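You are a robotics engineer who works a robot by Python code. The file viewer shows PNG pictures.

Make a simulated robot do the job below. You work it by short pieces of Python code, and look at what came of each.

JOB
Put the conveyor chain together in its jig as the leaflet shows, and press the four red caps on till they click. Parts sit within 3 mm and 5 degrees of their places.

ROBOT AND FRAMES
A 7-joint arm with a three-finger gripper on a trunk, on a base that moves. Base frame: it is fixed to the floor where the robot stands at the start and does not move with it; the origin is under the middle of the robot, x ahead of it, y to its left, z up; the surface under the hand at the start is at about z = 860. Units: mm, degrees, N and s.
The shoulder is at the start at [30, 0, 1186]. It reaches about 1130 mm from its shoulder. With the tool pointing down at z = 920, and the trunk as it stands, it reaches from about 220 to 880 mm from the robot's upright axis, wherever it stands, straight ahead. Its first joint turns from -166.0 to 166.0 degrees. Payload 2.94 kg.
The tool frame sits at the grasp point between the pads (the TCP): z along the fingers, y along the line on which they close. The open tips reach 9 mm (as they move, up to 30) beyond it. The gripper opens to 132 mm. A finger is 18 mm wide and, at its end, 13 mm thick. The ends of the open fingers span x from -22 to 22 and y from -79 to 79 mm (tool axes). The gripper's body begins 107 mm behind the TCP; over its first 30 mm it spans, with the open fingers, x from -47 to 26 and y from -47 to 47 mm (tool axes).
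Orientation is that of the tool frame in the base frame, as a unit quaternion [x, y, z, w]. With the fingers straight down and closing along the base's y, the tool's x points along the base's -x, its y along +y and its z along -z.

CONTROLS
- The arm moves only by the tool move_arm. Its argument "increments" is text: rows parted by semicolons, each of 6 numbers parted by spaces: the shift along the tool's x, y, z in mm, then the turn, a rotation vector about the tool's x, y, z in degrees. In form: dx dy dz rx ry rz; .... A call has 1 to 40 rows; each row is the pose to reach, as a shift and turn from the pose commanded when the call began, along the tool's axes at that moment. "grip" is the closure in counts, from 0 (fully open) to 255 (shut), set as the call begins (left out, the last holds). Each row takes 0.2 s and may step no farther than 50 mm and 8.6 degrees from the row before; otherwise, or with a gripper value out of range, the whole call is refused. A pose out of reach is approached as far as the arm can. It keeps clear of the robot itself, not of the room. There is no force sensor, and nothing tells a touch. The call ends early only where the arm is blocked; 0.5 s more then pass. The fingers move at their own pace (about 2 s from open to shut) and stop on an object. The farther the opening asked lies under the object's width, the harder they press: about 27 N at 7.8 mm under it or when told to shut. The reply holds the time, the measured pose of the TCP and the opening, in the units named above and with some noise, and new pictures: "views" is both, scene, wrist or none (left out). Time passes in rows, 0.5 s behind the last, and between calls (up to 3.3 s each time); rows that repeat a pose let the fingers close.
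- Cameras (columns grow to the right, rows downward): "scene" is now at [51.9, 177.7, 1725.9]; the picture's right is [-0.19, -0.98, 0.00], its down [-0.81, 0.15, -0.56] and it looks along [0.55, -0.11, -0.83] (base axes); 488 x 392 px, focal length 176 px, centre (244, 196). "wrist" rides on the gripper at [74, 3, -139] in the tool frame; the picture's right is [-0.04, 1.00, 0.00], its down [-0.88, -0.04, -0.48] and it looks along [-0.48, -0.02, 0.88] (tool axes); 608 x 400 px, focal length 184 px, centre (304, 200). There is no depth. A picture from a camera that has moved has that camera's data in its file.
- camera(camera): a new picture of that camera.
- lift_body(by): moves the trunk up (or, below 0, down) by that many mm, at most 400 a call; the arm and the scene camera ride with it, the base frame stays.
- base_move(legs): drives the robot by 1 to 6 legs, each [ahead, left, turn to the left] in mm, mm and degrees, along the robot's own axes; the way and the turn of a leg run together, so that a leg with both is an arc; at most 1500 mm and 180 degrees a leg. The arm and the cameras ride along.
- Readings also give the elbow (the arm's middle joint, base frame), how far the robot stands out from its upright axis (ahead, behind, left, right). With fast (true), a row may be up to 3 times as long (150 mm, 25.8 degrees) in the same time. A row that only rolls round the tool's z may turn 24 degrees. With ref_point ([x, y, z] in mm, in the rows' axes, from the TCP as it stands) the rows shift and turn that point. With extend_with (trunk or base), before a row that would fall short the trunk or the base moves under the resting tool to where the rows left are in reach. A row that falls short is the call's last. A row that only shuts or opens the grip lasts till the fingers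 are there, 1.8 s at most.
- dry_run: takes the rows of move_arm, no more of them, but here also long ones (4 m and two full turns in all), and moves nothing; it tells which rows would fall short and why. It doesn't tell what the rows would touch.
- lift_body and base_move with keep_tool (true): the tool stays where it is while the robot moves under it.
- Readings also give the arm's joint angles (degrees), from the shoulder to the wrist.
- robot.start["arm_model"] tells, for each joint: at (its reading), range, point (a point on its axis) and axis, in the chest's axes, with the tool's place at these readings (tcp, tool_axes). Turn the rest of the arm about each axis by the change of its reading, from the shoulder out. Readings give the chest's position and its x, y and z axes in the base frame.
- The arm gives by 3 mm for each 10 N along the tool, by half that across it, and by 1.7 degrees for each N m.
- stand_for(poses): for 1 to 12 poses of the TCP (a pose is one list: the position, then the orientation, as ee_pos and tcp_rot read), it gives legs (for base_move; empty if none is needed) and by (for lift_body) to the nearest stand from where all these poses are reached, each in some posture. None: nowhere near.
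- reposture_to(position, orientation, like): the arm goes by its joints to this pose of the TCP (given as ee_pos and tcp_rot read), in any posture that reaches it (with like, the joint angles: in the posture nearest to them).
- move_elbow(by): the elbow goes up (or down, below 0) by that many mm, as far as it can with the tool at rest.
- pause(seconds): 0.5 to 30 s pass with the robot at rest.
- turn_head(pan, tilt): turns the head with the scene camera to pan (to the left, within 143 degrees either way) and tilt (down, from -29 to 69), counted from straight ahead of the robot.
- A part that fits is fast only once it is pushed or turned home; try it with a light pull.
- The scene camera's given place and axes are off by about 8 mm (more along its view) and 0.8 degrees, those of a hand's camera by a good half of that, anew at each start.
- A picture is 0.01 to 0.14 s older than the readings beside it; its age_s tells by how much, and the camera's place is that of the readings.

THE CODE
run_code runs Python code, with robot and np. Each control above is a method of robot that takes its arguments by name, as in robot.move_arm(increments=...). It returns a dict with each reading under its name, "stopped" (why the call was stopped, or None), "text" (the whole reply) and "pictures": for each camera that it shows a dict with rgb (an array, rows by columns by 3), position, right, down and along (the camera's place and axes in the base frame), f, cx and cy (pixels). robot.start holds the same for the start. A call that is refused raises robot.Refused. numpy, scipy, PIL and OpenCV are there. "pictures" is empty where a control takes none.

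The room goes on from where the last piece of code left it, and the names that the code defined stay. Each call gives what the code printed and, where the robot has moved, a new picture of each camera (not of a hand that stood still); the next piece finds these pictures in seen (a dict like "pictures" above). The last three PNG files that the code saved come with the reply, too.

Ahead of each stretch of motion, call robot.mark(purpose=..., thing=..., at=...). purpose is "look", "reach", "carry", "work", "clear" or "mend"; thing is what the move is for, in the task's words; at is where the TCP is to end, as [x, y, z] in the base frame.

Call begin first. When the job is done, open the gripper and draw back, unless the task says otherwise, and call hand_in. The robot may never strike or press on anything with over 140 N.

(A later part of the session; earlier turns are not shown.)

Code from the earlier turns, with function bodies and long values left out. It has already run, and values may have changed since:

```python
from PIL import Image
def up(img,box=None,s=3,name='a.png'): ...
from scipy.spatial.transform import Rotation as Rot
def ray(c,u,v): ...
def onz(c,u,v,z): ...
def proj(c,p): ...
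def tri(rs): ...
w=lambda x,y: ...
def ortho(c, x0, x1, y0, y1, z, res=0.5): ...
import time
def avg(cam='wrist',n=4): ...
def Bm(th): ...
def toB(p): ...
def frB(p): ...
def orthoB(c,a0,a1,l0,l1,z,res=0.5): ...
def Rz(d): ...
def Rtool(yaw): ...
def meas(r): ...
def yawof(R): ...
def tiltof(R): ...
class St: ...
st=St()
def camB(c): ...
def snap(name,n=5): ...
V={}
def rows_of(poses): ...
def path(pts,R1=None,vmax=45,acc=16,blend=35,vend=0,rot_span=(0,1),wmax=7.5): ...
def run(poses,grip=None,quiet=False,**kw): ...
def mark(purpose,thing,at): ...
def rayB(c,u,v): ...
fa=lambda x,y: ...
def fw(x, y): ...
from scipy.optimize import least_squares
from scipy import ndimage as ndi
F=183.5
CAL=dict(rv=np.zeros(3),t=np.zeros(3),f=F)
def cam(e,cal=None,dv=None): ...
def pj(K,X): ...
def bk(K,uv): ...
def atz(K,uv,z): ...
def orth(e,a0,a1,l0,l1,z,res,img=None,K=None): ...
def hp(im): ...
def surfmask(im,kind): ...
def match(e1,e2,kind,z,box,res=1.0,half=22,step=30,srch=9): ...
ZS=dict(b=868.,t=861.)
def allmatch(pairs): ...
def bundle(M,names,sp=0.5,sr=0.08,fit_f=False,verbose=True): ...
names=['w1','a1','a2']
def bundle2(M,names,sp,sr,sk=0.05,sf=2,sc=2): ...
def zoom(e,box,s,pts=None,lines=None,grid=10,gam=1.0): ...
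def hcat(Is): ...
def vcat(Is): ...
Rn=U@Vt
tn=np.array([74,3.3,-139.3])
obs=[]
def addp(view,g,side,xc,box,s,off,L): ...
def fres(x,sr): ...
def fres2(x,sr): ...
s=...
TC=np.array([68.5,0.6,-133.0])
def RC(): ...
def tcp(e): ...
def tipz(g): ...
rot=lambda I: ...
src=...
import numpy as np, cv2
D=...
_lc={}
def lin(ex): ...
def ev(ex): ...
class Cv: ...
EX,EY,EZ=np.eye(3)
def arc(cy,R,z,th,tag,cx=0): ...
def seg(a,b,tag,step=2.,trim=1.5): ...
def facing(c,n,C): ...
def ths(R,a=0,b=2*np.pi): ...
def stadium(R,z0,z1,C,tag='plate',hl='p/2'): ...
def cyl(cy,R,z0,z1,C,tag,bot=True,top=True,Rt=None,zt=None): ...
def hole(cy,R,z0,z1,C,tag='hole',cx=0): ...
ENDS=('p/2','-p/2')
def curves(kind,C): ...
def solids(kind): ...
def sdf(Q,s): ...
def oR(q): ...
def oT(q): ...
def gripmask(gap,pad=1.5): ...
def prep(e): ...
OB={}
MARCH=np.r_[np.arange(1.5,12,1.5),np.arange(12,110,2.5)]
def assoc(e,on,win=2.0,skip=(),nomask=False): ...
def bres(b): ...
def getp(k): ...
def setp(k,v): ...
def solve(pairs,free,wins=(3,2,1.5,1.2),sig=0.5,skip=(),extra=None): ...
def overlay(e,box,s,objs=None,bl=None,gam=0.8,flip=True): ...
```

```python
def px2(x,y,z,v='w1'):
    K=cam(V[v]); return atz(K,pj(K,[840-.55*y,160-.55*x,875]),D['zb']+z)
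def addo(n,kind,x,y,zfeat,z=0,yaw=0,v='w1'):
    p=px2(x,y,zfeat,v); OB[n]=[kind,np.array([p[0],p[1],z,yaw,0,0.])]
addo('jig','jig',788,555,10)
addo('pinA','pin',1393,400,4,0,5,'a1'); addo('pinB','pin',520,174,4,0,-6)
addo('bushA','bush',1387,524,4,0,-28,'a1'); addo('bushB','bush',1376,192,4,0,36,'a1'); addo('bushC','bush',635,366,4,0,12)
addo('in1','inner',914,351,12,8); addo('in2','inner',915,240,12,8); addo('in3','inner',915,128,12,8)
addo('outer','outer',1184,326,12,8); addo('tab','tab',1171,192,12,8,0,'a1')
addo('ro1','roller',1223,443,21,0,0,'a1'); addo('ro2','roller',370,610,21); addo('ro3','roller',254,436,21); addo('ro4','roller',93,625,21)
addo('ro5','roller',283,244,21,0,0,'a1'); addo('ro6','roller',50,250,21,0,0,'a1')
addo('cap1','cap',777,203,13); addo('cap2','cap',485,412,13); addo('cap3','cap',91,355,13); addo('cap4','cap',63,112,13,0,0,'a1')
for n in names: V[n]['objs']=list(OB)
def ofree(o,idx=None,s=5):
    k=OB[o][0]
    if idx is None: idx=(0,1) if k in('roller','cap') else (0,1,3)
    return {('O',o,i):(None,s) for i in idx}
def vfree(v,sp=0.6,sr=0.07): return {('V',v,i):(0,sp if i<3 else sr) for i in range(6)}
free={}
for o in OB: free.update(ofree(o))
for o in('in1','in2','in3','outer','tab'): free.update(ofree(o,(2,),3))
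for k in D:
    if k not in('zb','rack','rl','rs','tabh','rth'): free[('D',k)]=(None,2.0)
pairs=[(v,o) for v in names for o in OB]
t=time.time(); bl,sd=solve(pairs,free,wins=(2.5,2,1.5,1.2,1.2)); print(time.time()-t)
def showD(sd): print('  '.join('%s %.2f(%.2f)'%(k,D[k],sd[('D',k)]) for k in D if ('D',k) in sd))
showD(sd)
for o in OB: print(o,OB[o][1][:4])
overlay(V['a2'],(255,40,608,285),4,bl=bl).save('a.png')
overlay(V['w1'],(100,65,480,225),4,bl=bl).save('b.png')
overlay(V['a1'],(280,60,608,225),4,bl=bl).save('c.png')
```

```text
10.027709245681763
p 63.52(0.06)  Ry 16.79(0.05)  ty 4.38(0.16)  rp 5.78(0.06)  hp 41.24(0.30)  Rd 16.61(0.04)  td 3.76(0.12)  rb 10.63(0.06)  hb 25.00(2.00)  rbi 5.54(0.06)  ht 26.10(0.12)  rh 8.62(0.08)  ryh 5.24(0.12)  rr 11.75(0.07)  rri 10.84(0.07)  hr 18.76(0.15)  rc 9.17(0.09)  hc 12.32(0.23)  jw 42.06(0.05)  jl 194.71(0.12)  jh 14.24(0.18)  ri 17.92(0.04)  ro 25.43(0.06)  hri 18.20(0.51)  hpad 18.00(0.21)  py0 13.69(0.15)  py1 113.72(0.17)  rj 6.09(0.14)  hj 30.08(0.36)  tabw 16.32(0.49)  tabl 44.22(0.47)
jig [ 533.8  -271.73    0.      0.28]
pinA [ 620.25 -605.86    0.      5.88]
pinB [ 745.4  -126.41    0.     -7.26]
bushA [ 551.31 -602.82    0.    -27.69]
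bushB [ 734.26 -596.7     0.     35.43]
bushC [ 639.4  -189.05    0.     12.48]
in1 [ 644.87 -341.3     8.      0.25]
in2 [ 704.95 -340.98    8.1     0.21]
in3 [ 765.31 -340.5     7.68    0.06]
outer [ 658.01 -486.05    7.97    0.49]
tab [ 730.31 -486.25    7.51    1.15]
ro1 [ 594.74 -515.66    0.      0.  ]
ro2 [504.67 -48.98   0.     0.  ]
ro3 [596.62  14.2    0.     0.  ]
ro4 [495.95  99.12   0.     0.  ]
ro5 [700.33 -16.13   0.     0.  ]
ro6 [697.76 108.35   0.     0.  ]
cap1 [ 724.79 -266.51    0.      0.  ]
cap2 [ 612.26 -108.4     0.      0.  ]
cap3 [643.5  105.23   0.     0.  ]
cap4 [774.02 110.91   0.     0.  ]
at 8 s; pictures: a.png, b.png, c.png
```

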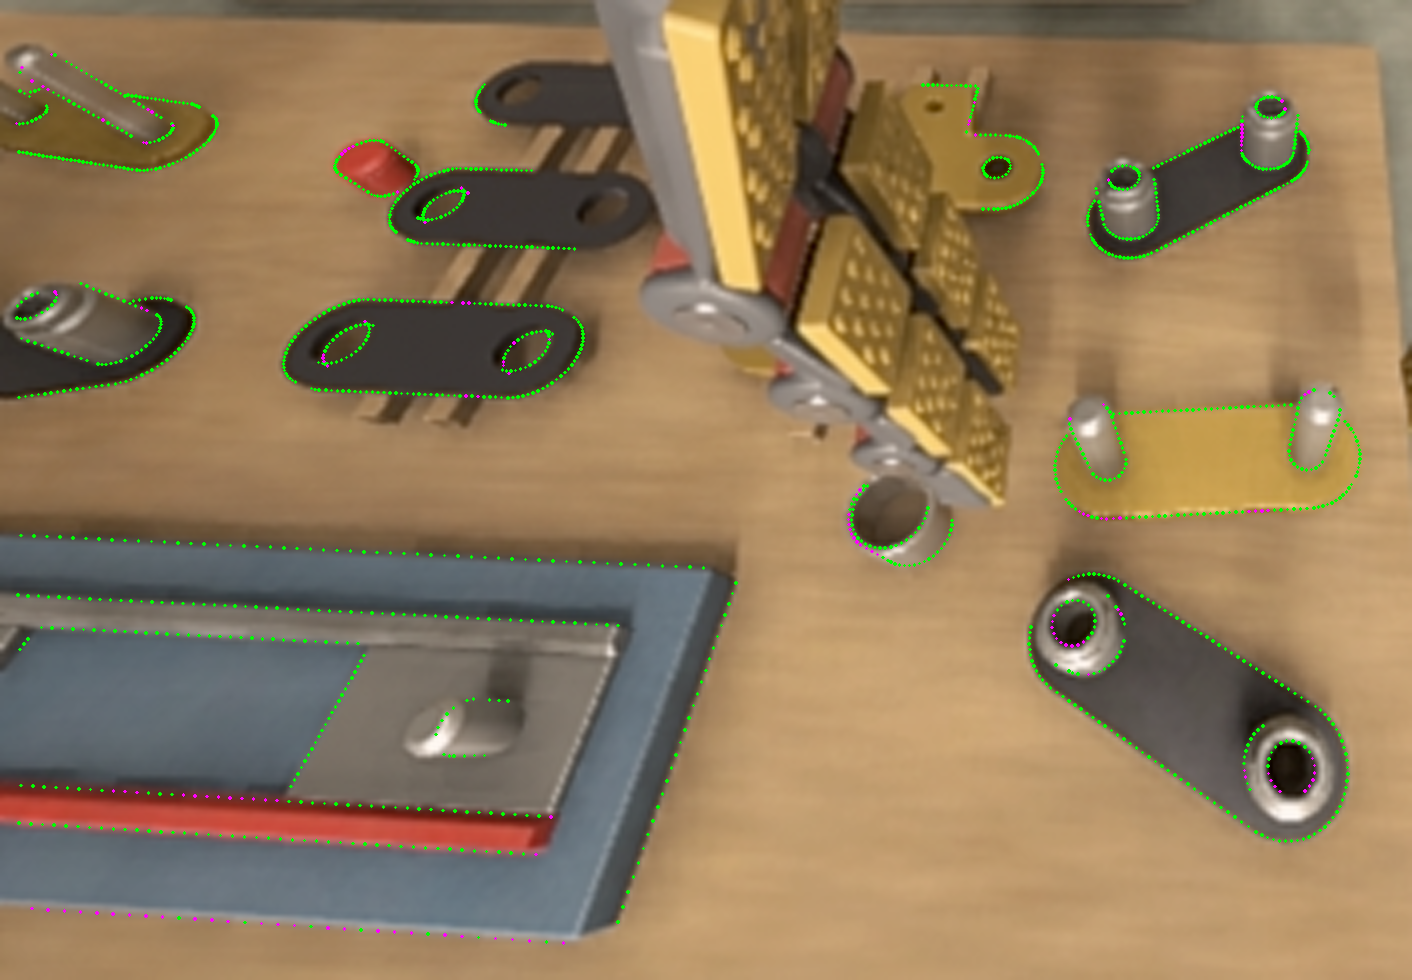

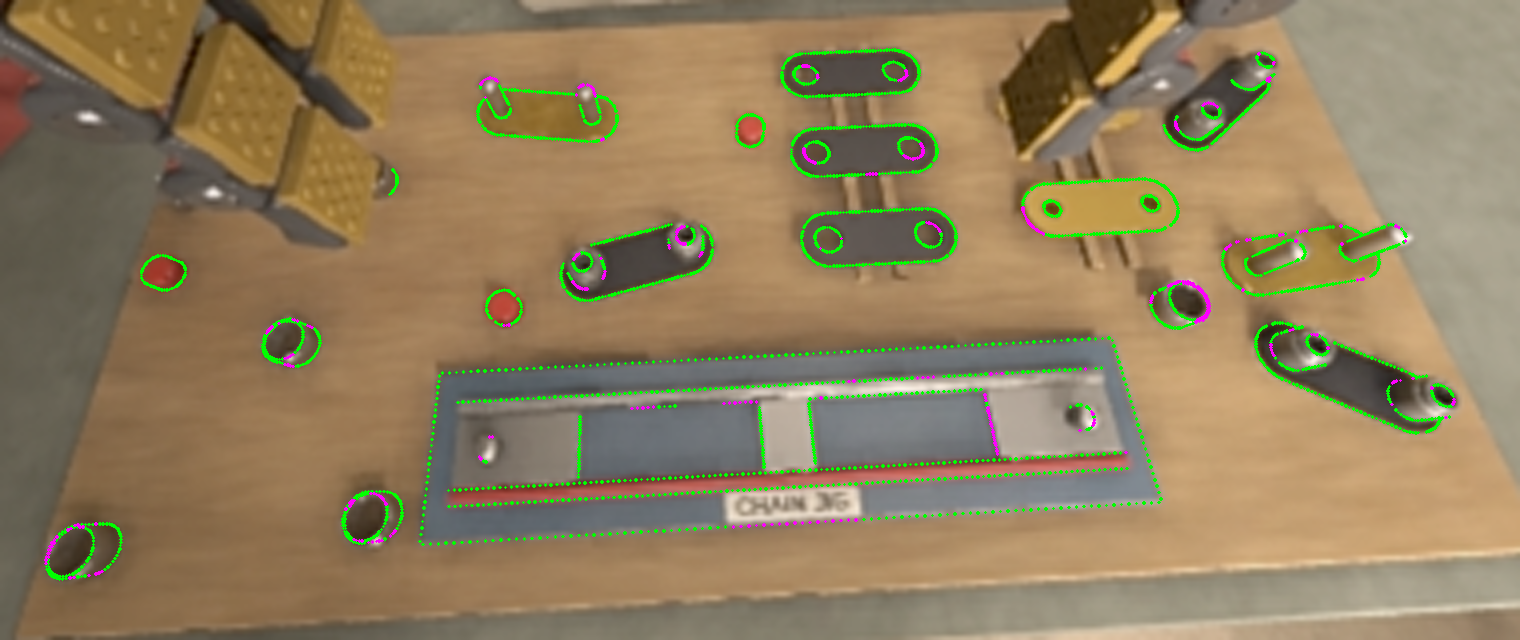

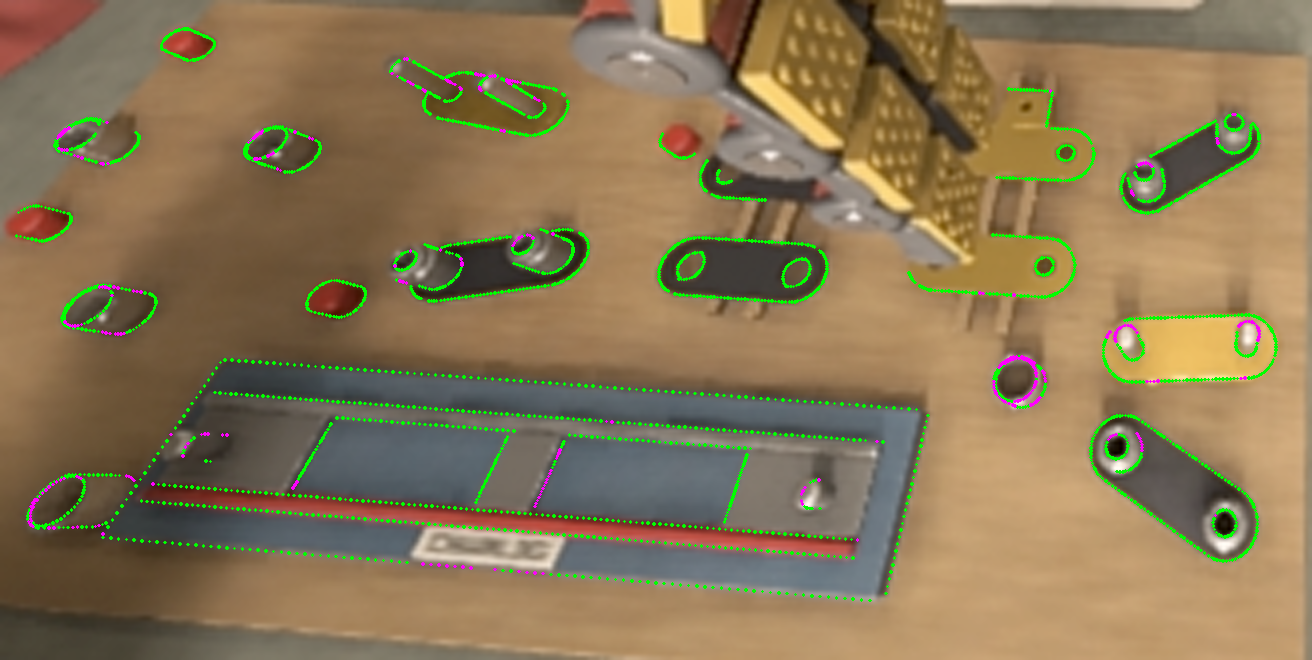

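```python
D.update(hri=22.,hj=36.,rr=12.7,rri=10.6,hb=21.)
def cnt(gap): return int(round(255*(1-gap/132)))
def tocmd(e,p,R):
    pa,Ra=tcp(e); pc,Rc=e['cmd']
    return pc+(np.array(p)-pa), R@Ra.T@Rc
def newview(name,n=5):
    e=snap(name,n); e['dv']=np.zeros(6); e['objs']=list(OB); return e
def close(gap):
    return run([(st.p,st.R)],grip=cnt(gap))
def grasp_pose(o,ztip,gap,dx=0,dyaw=0):
    q=OB[o][1]; R=Rtool(q[3]+dyaw); p=oT(q)+[0,0,ztip+tipz(gap)]-R[:,0]*dx
    return p,R
p,R=grasp_pose('pinA',15,72,6.5,-5.4); print(p,yawof(R))
pc,Rc=tocmd(V['a2'],p,R)
mark('reach','right pin link',p)
run(path([pc+[0,0,28],pc],Rc,vmax=25,acc=10,rot_span=(0,0.6)))
e=newview('a3')
p_,R_=tcp(e); print(p_,yawof(R_),tiltof(R_))
overlay(e,(200,110,420,270),6,objs=['pinA']).save('a.png')
```

```text
[ 626.75 -605.81  914.24] 0.4843440904192678
t 9.5 rows 5 meas [ 626.83 -604.4   914.6 ] err [-0.29  0.79  1.19] yaw 0.59 tilt [-0.23  0.04] gap 89.7 stopped None
[ 628.12 -603.57  916.4 ] 0.5192428366069675 [-0.23  0.12]
at 10 s; pictures: scene, wrist, a.png
```

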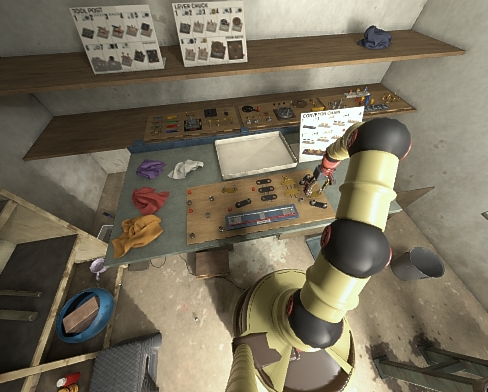

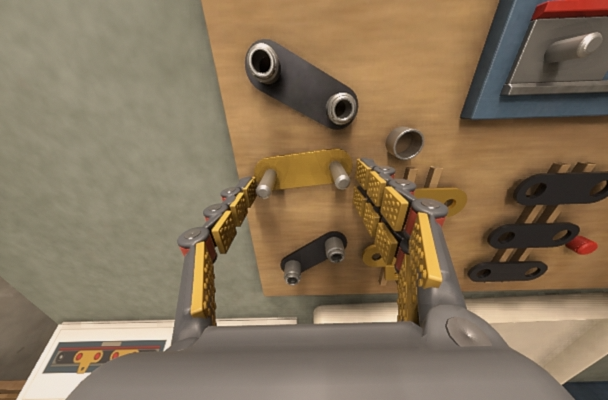

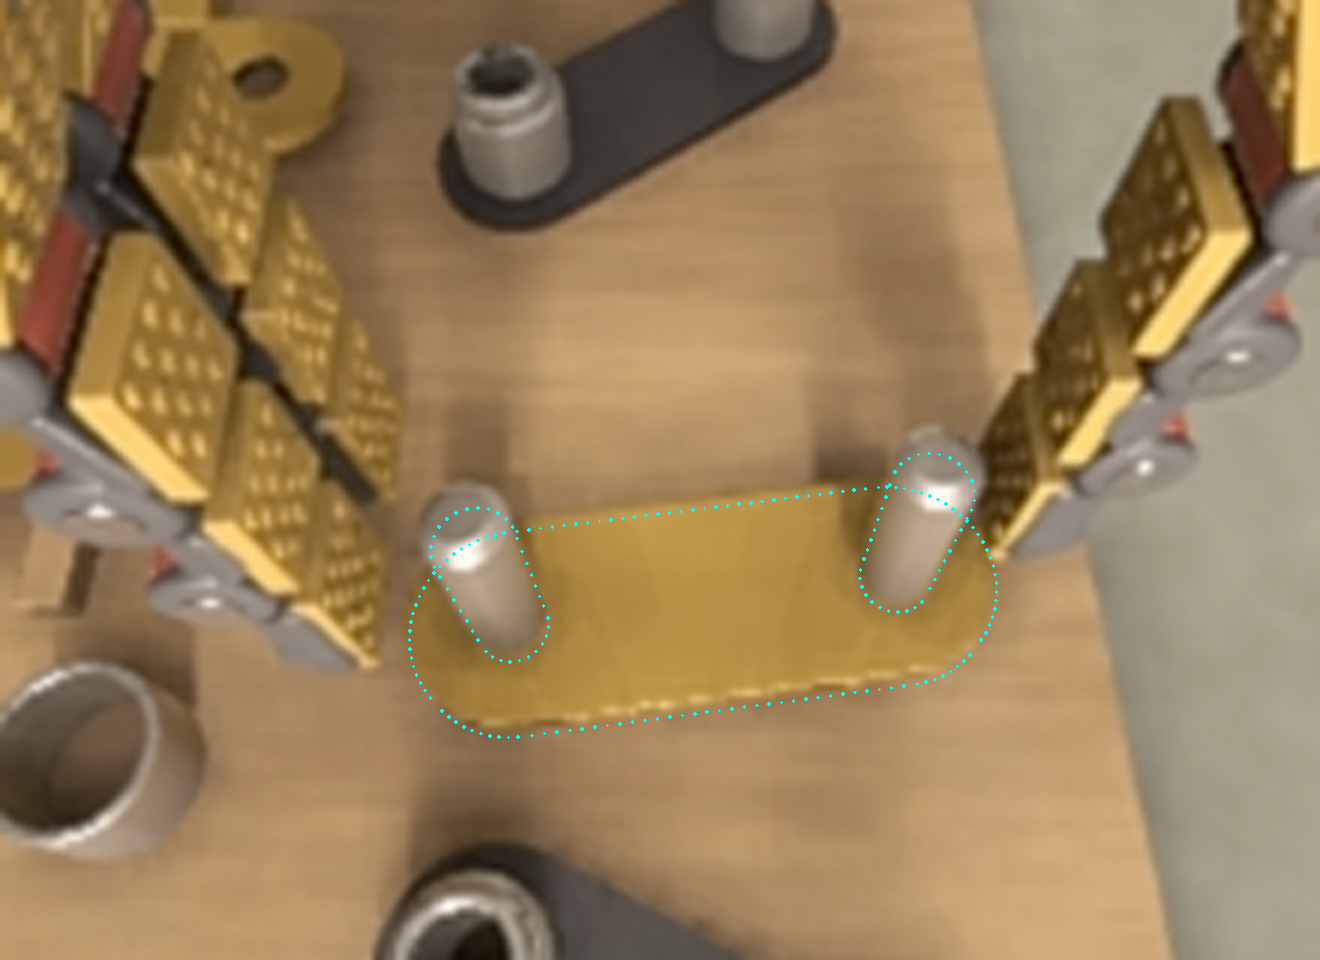

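```python
def vfree(v,sp=1.1,sr=0.15): return {('V',v,i):(0,sp if i<3 else sr) for i in range(6)}
D.update(hp=47.,p=63.5)
def localize(e,objs=None,wins=(5,3,2,1.5,1.2),free_objs=(),skip=(),verbose=True):
    v=e['name']; objs=objs or e['objs']; free=vfree(v)
    for o in free_objs: free.update(ofree(o))
    bl,sd=solve([(v,o) for o in objs],free,wins=wins,skip=skip)
    p,R=tcp(e); pc,Rc=e['cmd']
    if verbose: print(v,'tcp',p,'-cmd',p-pc,'yaw %.2f (%.2f)'%(yawof(R),yawof(R)-yawof(Rc)),'tilt',tiltof(R),'dv',e['dv'],'sd',np.array([sd[('V',v,i)] for i in range(6)]),'inl %.2f'%np.mean(np.concatenate([abs(b['r'])<.5 for b in bl])))
    return bl
bl=localize(V['a3'])
names=['w1','a1','a2','a3']
free={}
for o in OB: free.update(ofree(o))
for o in('in1','in2','in3','outer','tab'): free.update(ofree(o,(2,),3))
for k in D:
    if k not in('p','rack','rl','rs','tabh','rth','hb'): free[('D',k)]=(None,2.0)
for v in names: free.update(vfree(v))
for i in range(3): free[('C',i)]=(None,0.1)
bl,sd=solve([(v,o) for v in names for o in OB],free,wins=(2.5,2,1.5,1.2,1.2)); showD(sd); print(CAL['rv'])
for n in names:
    p,R=tcp(V[n]); print(n,p,p-V[n]['cmd'][0],'%.2f'%(yawof(R)-yawof(V[n]['cmd'][1])),tiltof(R)-tiltof(V[n]['cmd'][1]),V[n]['dv'])
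for o in ('jig','pinA','bushA','in1'): print(o,OB[o][1][:4])
p,R=tcp(V['a3']); q=OB['pinA'][1]
print('pins in tool',[R.T@(oT(q)+oR(q)@[0,s*31.75,0]-p) for s in(1,-1)])
overlay(V['a3'],(235,0,608,290),4,bl=bl).save('a.png')
zoom(V['a3'],(470,0,608,125),9).save('b.png')
```

```text
a3 tcp [ 627.57 -603.86  914.32] -cmd [0.45 1.33 0.92] yaw 0.56 (0.10) tilt [-0.27  0.03] dv [-0.46 -0.11 -2.03 -0.1   0.04  0.05] sd [0.1  0.07 0.08 0.02 0.03 0.01] inl 0.83
Ry 16.72(0.05)  ty 4.24(0.16)  rp 5.84(0.04)  hp 45.20(0.23)  Rd 16.72(0.03)  td 3.57(0.09)  rb 10.66(0.04)  rbi 5.84(0.05)  ht 25.85(0.11)  rh 8.68(0.07)  ryh 5.36(0.10)  rr 12.25(0.06)  rri 10.83(0.05)  hr 17.99(0.16)  rc 9.25(0.08)  hc 12.22(0.20)  jw 41.95(0.06)  jl 194.58(0.20)  jh 14.11(0.26)  ri 17.86(0.05)  ro 25.36(0.05)  hri 17.71(0.51)  hpad 18.25(0.23)  py0 13.19(0.16)  py1 114.28(0.21)  rj 5.86(0.08)  hj 37.27(0.22)  zb 872.70(0.58)  tabw 16.76(0.47)  tabl 44.30(0.46)
[-0.37  0.46 -0.25]
w1 [ 572.5  -228.07 1195.77] [-0.4   1.18  0.87] -0.07 [-0.05  0.03] [ 0.21 -0.66  0.26 -0.02 -0.06 -0.05]
a1 [ 612.95 -621.67 1171.07] [0.95 0.33 1.07] 0.09 [0.15 0.13] [ 0.09  0.82  0.46  0.1  -0.07 -0.01]
a2 [ 609.44 -608.52  966.57] [-0.06 -0.32  1.57] 0.03 [0.09 0.3 ] [-0.11 -0.06  0.02 -0.01  0.06  0.06]
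a3 [ 627.77 -603.57  915.2 ] [0.64 1.62 1.79] 0.09 [-0.13  0.31] [-0.29  0.18 -1.17 -0.1   0.03  0.04]
jig [ 534.12 -271.93    0.      0.28]
pinA [ 620.48 -605.59    0.      5.86]
bushA [ 551.71 -602.47    0.    -27.71]
in1 [ 645.   -341.42    7.73    0.17]
pins in tool [array([10.05, 29.64, 42.55]), array([  4.18, -33.59,  42.49])]
at 10 s; pictures: a.png, b.png
```

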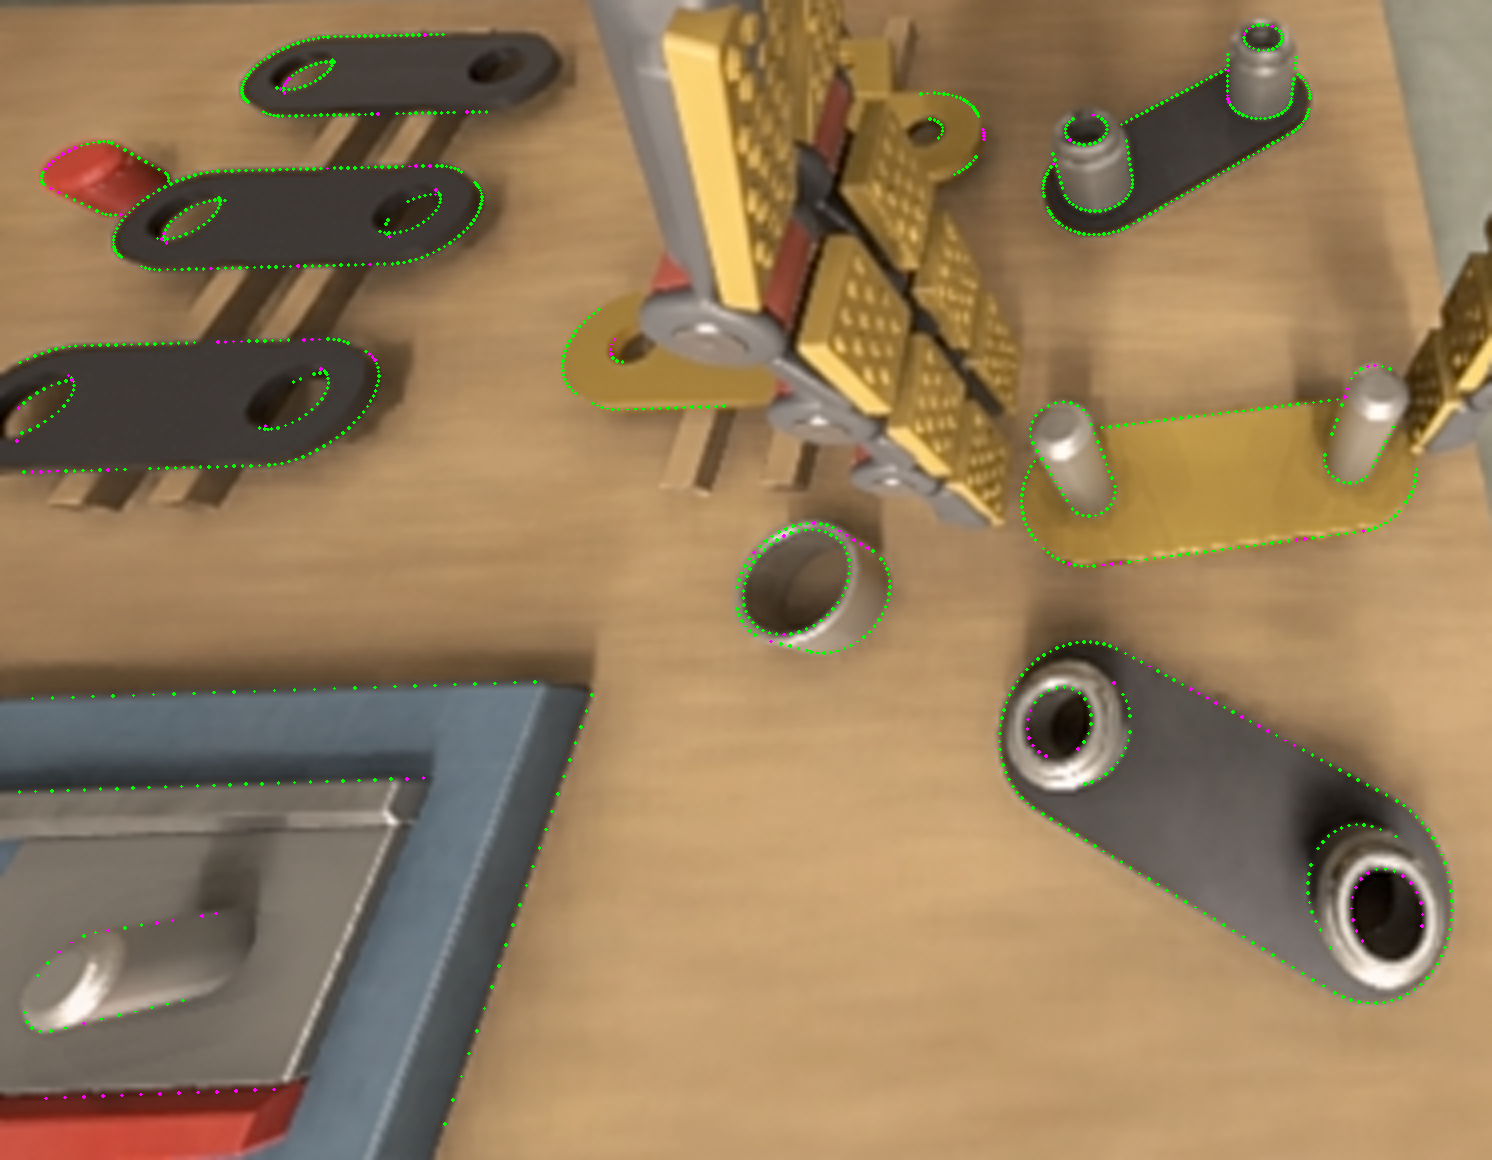

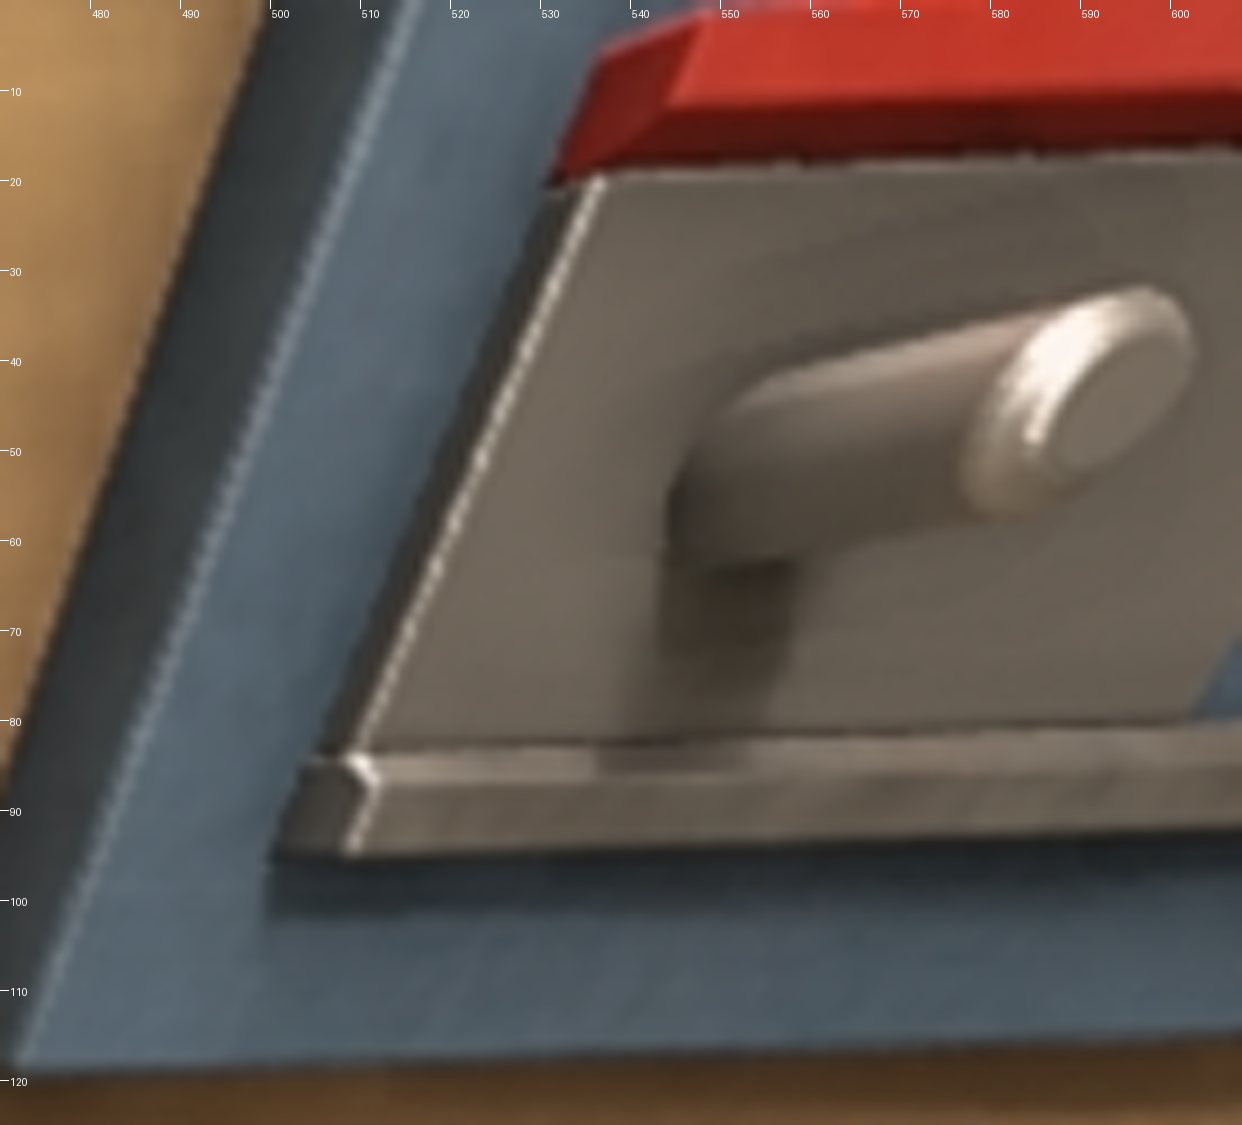

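```python
r=close(68)
e=newview('a4')
bl=localize(e,free_objs=['pinA'])
p,R=tcp(e); q=OB['pinA'][1]
print(q,'pins in tool',[R.T@(oT(q)+oR(q)@[0,s*31.75,0]-p) for s in(1,-1)])
overlay(e,(200,110,420,270),6,bl=bl).save('a.png')
```

```text
t 11.0 rows 1 meas [ 625.83 -605.94  914.5 ] err [-1.3  -0.76  1.09] yaw 0.59 tilt [0.02 0.11] gap 74.8 stopped None
a4 tcp [ 627.15 -604.12  915.79] -cmd [0.02 1.06 2.38] yaw 0.61 (0.15) tilt [0.08 0.03] dv [ 0.77  1.09 -0.3   0.03 -0.11  0.04] sd [0.09 0.06 0.08 0.02 0.03 0.01] inl 0.90
[ 620.65 -603.93    0.      6.09    0.      0.  ] pins in tool [array([ 9.59, 31.84, 43.09]), array([  3.52, -31.37,  43.06])]
at 11 s; pictures: scene, wrist, a.png
```

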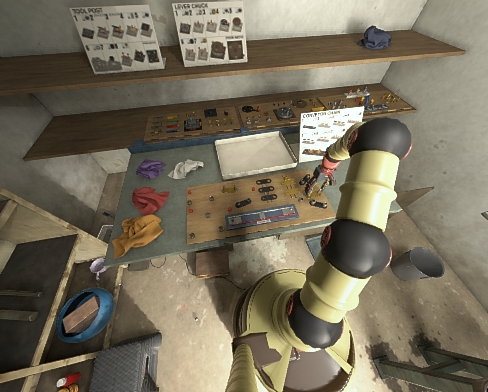

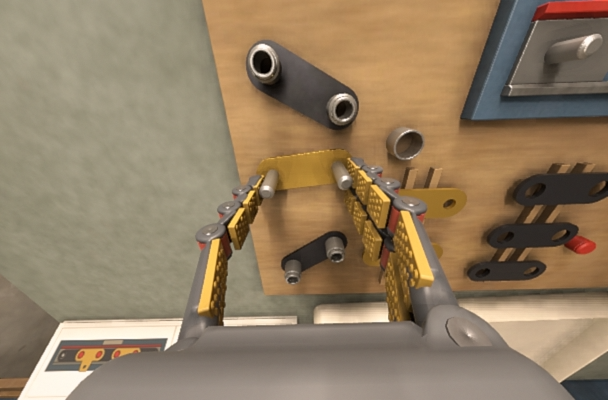

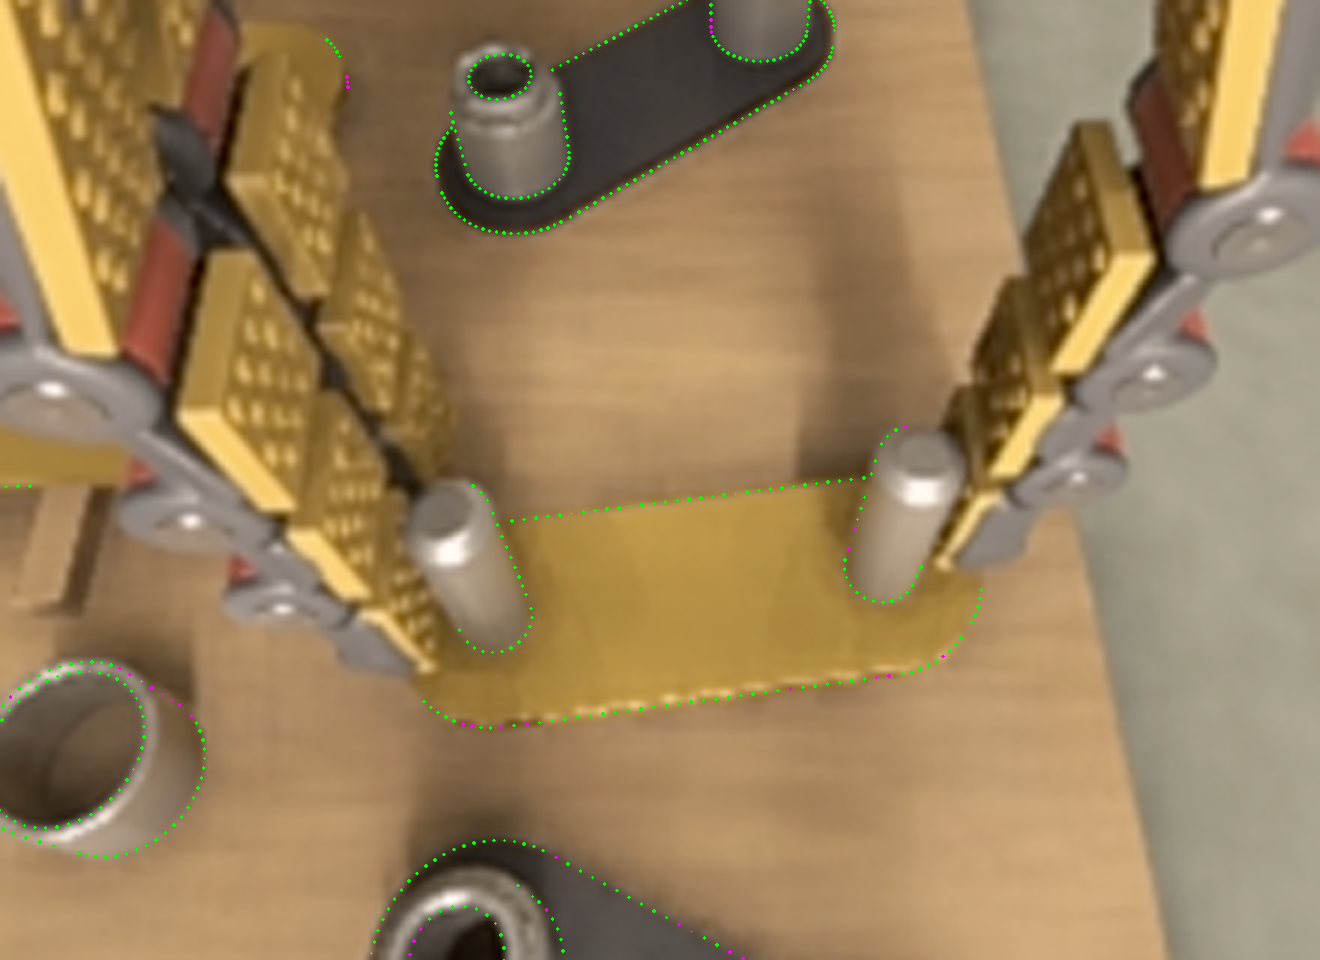

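```python
e=newview('a5'); print(e['c']['position'],V['a4']['c']['position'],seen['wrist']['position'])
bl=localize(e)
time.sleep(3)
e=newview('a6'); print(e['c']['position'])
bl=localize(e)
for n in ('a2','a3','a4'): print(V[n]['r']['joint angles'],V[n]['r']['chest position'],V[n]['r']['chest axes'][2])
```

```text
[ 728.4 -371.5 1055. ] [ 728.4 -371.5 1055. ] [ 728.4 -371.5 1055. ]
a5 tcp [ 627.14 -604.12  915.79] -cmd [0.02 1.07 2.38] yaw 0.61 (0.15) tilt [0.08 0.03] dv [ 0.76  1.1  -0.31  0.03 -0.11  0.04] sd [0.09 0.06 0.07 0.02 0.03 0.01] inl 0.90
[ 728.4 -371.5 1055. ]
a6 tcp [ 627.15 -604.12  915.78] -cmd [0.02 1.06 2.38] yaw 0.61 (0.15) tilt [0.08 0.03] dv [ 0.77  1.09 -0.31  0.03 -0.1   0.04] sd [0.09 0.06 0.07 0.02 0.03 0.01] inl 0.90
[33.0, 27.1, 22.7, 84.5, 0.5, 45.5, -38.9] [147.8, -230.0, 1186.1] [0.005, -0.0001, 1.0]
[31.6, 32.4, 23.8, 81.4, -0.1, 42.4, -32.6] [147.2, -229.2, 1184.8] [0.0054, 0.0, 1.0]
[31.7, 32.2, 23.9, 81.6, 0.1, 42.0, -33.0] [147.0, -227.8, 1185.5] [0.0049, 0.0, 1.0]
at 11 s; pictures: none, as the robot has not moved
```

```python
HELD={}
def inhand(e,o):
    p,R=tcp(e); q=OB[o][1]; return R.T@(oT(q)-p), R.T@oR(q)
def setq(o,t,R):
    yaw=np.degrees(np.arctan2(R[1,0]-R[0,1],R[0,0]+R[1,1])); rv=np.degrees(Rot.from_matrix(Rz(-yaw)@R).as_rotvec())
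    OB[o][1]=np.array([t[0],t[1],t[2]-D['zb'],yaw,rv[0],rv[1]])
def follow(e,o):
    p,R=tcp(e); th,Rh=HELD[o]; setq(o,p+R@th,R@Rh)
def jigpose(y,z,x=0,yaw=0):
    q=OB['jig'][1]; return oT(q)+oR(q)@[x,y,z], oR(q)@Rz(yaw)
def toolfor(o,t,R):
    th,Rh=HELD[o]; Rt=R@Rh.T; return t-Rt@th,Rt
def injig(o):
    j=OB['jig'][1]; q=OB[o][1]; return np.r_[oR(j).T@(oT(q)-oT(j)),q[3]-j[3],q[4:]]
def loc_held(e,o,sp=1.0,sr=1.0,sz=0.5,stilt=0.7,wins=(3,2,1.5,1.2),skip=()):
    follow(e,o); bl=localize(e,[k for k in e['objs'] if k!=o],skip=skip); follow(e,o)
    free={('O',o,i):(None,s) for i,s in enumerate((sp,sp,sz,sr,stilt,stilt))}
    b2,sd=solve([(e['name'],o)],free,wins=wins,skip=skip)
    th,Rh=inhand(e,o); print('  held',o,'in tool',th,'change',th-HELD[o][0],np.degrees(Rot.from_matrix(HELD[o][1].T@Rh).as_rotvec()),'in jig',injig(o),'sd',np.array(list(sd.values())))
    HELD[o]=(th,Rh); return bl+b2
HELD['pinA']=inhand(V['a4'],'pinA')
p,R=toolfor('pinA',*jigpose(-63.5,30)); pc,Rc=tocmd(V['a4'],p,R); print(pc,yawof(Rc),tiltof(Rc))
mark('carry','right pin link',toolfor('pinA',*jigpose(-63.5,14))[0])
zt=st.p[2]+58
run(path([[st.p[0],st.p[1],zt],[pc[0],pc[1],zt],pc],Rc,acc=12,rot_span=(0.15,0.85)))
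e=newview('a7'); bl=loc_held(e,'pinA')
overlay(e,(100,40,520,270),3.5,bl=bl).save('a.png')
```

```text
[ 540.85 -337.35  943.41] -5.349530056815879 [-0.16 -0.27]
t 14.5 rows 12 meas [ 539.65 -338.74  946.3 ] err [-1.2  -1.39  2.89] yaw -5.33 tilt [-0.39 -0.15] gap 74.8 stopped None
a7 tcp [ 539.53 -336.68  946.54] -cmd [-1.32  0.66  3.14] yaw -5.42 (-0.07) tilt [-0.35 -0.08] dv [-1.52  0.05  1.16  0.09  0.18  0.11] sd [0.07 0.09 0.06 0.01 0.02 0.01] inl 0.83
  held pinA in tool [ 6.94  0.18 42.5 ] change [ 0.39 -0.06 -0.58] [0.05 0.1  0.08] in jig [ -2.05 -63.96  31.38  -0.14  -0.05   0.54] sd [0.11 0.11 0.32 0.17 0.28 0.28]
at 14 s; pictures: scene, wrist, a.png
```

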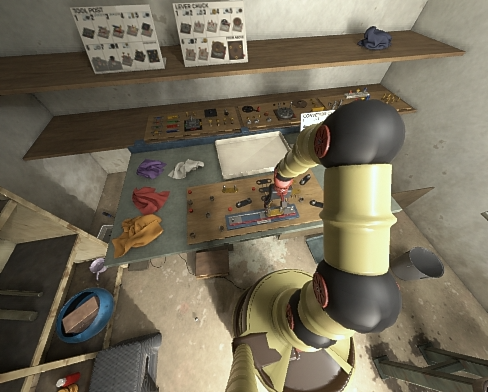

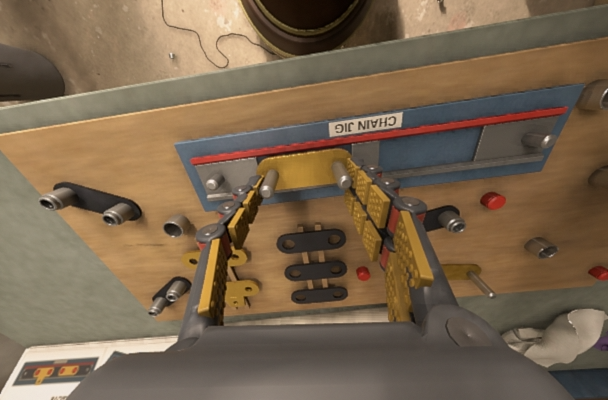

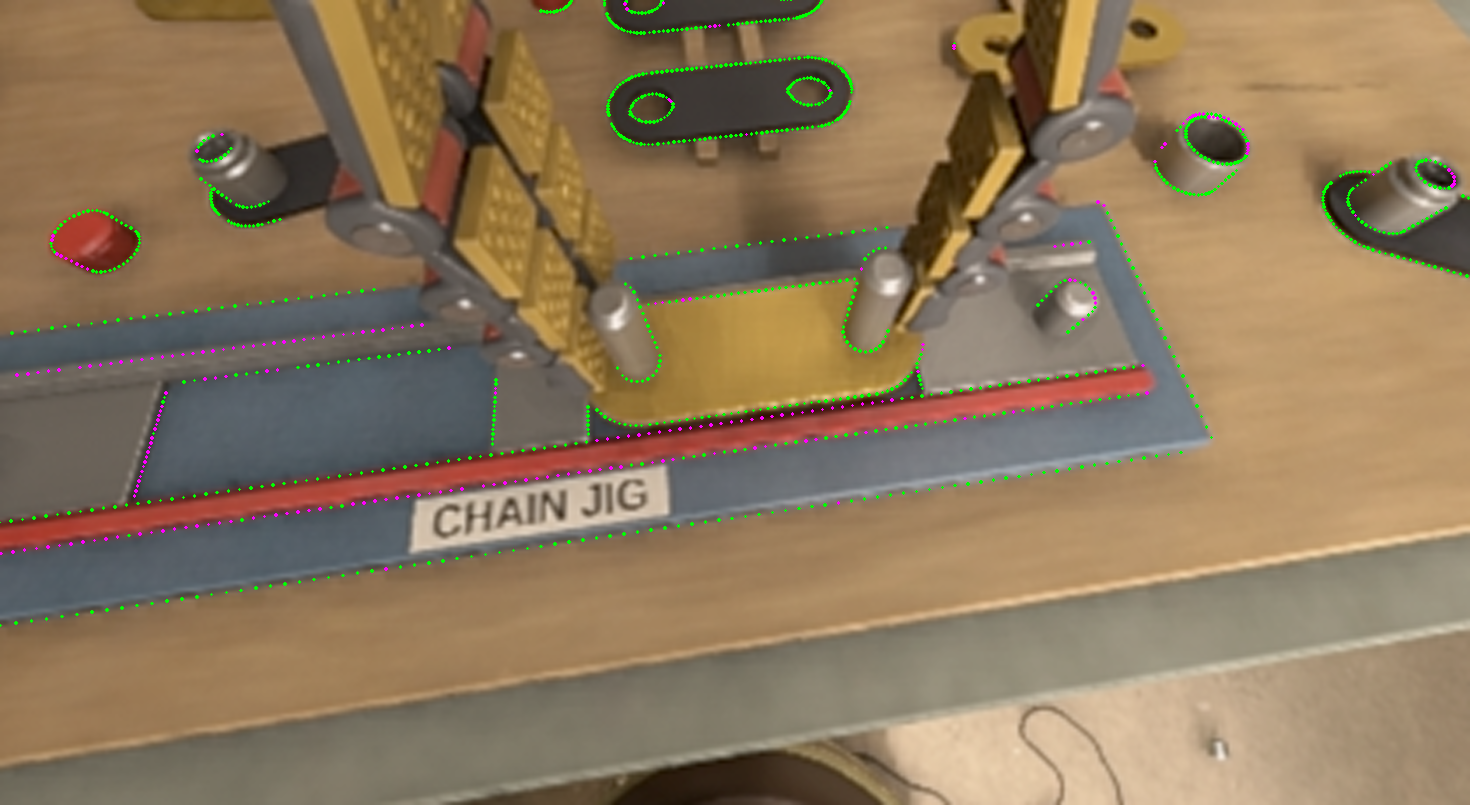

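```python
_old_curves=curves
D.update(hri=23.,ro=24.2,rt=20.)
_lc.clear()
def curves(kind,C):
    if kind!='jig': return _old_curves(kind,C)
    o=[]
    for sg in(1,-1):
        S=lambda x:'%d*%s'%(sg,x)
        z=0 if sg*C[0]>D['jw'] else 'jh'; o.append(seg((S('jw'),'-jl',z),(S('jw'),'jl',z),'base',4))
        z=0 if sg*C[1]>D['jl'] else 'jh'; o.append(seg(('-jw',S('jl'),z),('jw',S('jl'),z),'base',2))
        for y,ns in(('py1',-sg),('py0',sg)):
            if ns*(C[1]-sg*D[y])<0.1*C[2]: o.append(seg(('-ri',S(y),'hpad'),('ri',S(y),'hpad'),'pad',1.5,3))
        o+=cyl(S('2.5*p'),'rj','hpad','hj-2',C,'jpin',bot=False)
    z='hri' if C[0]>-D['ro'] else 'jh'
    o.append(seg(('-ro','-rl',z),('-ro','rl',z),'red',3))
    for a,b in(('py1','rl'),('-py1','-rl'),('-py0','py0')): o.append(seg(('-ri',a,'hpad'),('-ri',b,'hpad'),'redi',2))
    o.append(seg(('ro','-rl','hri'),('ro','rl','hri'),'white',3))
    if C[0]<D['ri']:
        for a,b in(('py0','py1'),('-py0','-py1')): o.append(seg(('ri',a,'jh'),('ri',b,'jh'),'whitei',3))
    return [c for c in o if c.n]
_old_solids=solids
def solids(kind):
    s=_old_solids(kind)
    if kind=='jig':
        m,w=(D['ri']+2.5+D['ro'])/2,(D['ro']-D['ri']-2.5)/2
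        s[0]=(m,0,w,D['rl'],0,0,D['hri']); s[1]=(-m,0,w,D['rl'],0,0,D['hri'])
    return s
e=newview('a8'); bl=loc_held(e,'pinA')
def refit(views,objs,dims,fo=None,wins=(2,1.5,1.2,1.2),cal=0.1,ds=1.5,pairs=None):
    free={}
    for o in (objs if fo is None else fo):
        free.update(ofree(o))
        if o in('in1','in2','in3','outer','tab'): free.update(ofree(o,(2,),1))
    for k in dims: free[('D',k)]=(None,ds)
    for v in views: free.update(vfree(v))
    if cal:
        for i in range(3): free[('C',i)]=(None,cal)
    bl,sd=solve(pairs or [(v,o) for v in views for o in objs if o in V[v]['objs']],free,wins=wins); showD(sd); print('cal',CAL['rv'])
    for n in views:
        p,R=tcp(V[n]); print(n,p,p-V[n]['cmd'][0],'%.2f'%(yawof(R)-yawof(V[n]['cmd'][1])),tiltof(R)-tiltof(V[n]['cmd'][1]),V[n]['dv'])
    return bl
for n in('w1','a1','a2','a3','a4'): V[n]['objs']=[o for o in OB if o!='pinA']
ALLD=[k for k in D if k not in('p','rack','rl','rs','tabh','rth','hb','rt')]
bl=refit(['w1','a1','a2','a3','a8'],[o for o in OB if o!='pinA'],ALLD)
print(OB['jig'])
overlay(V['a8'],(160,70,608,240),3.5,bl=bl).save('a.png')
overlay(V['a3'],(440,0,608,135),7,bl=bl).save('b.png')
```

```text
a8 tcp [ 539.82 -336.74  946.5 ] -cmd [-1.03  0.61  3.09] yaw -5.43 (-0.08) tilt [-0.4  -0.06] dv [-1.13 -0.02  1.17  0.1   0.23  0.1 ] sd [0.07 0.1  0.06 0.01 0.02 0.01] inl 0.89
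  held pinA in tool [ 7.01  0.17 42.19] change [ 0.07 -0.01 -0.31] [-0.   -0.06 -0.  ] in jig [ -1.87 -64.01  31.66  -0.15  -0.04   0.52] sd [0.11 0.11 0.31 0.17 0.28 0.27]
Ry 16.80(0.08)  ty 4.21(0.18)  rp 5.56(0.09)  hp 45.82(0.34)  Rd 16.68(0.03)  td 3.62(0.07)  rb 10.69(0.04)  rbi 5.89(0.04)  ht 25.95(0.09)  rh 8.69(0.05)  ryh 5.40(0.10)  rr 12.40(0.05)  rri 10.78(0.04)  hr 17.71(0.09)  rc 9.32(0.06)  hc 12.25(0.16)  jw 41.86(0.04)  jl 194.64(0.14)  jh 13.48(0.15)  ri 17.92(0.04)  ro 25.03(0.04)  hri 20.51(0.24)  hpad 16.60(0.19)  py0 13.94(0.13)  py1 112.76(0.22)  rj 5.94(0.06)  hj 37.41(0.16)  zb 872.83(0.50)  tabw 16.24(0.34)  tabl 43.78(0.32)
cal [-0.38  0.46 -0.25]
w1 [ 572.88 -228.41 1195.41] [-0.02  0.84  0.51] -0.11 [-0.01  0.05] [ 0.51 -0.99 -0.14 -0.01 -0.09 -0.09]
a1 [ 613.28 -621.54 1170.96] [1.28 0.46 0.96] 0.06 [0.15 0.12] [ 0.43  1.    0.36  0.09 -0.06 -0.03]
a2 [ 609.66 -608.51  966.51] [ 0.16 -0.31  1.51] -0.01 [0.15 0.29] [-0.02  0.01 -0.1  -0.02  0.01  0.02]
a3 [ 628.01 -603.66  915.36] [0.88 1.53 1.95] 0.08 [-0.13  0.29] [-0.06  0.14 -1.01 -0.11  0.02  0.02]
a8 [ 539.94 -336.74  946.32] [-0.91  0.61  2.91] -0.11 [-0.11  0.16] [-1.29  0.1   0.83  0.06  0.1   0.08]
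['jig', array([ 534.69, -272.02,    0.  ,    0.26,    0.  ,    0.  ])]
at 14 s; pictures: a.png, b.png
```

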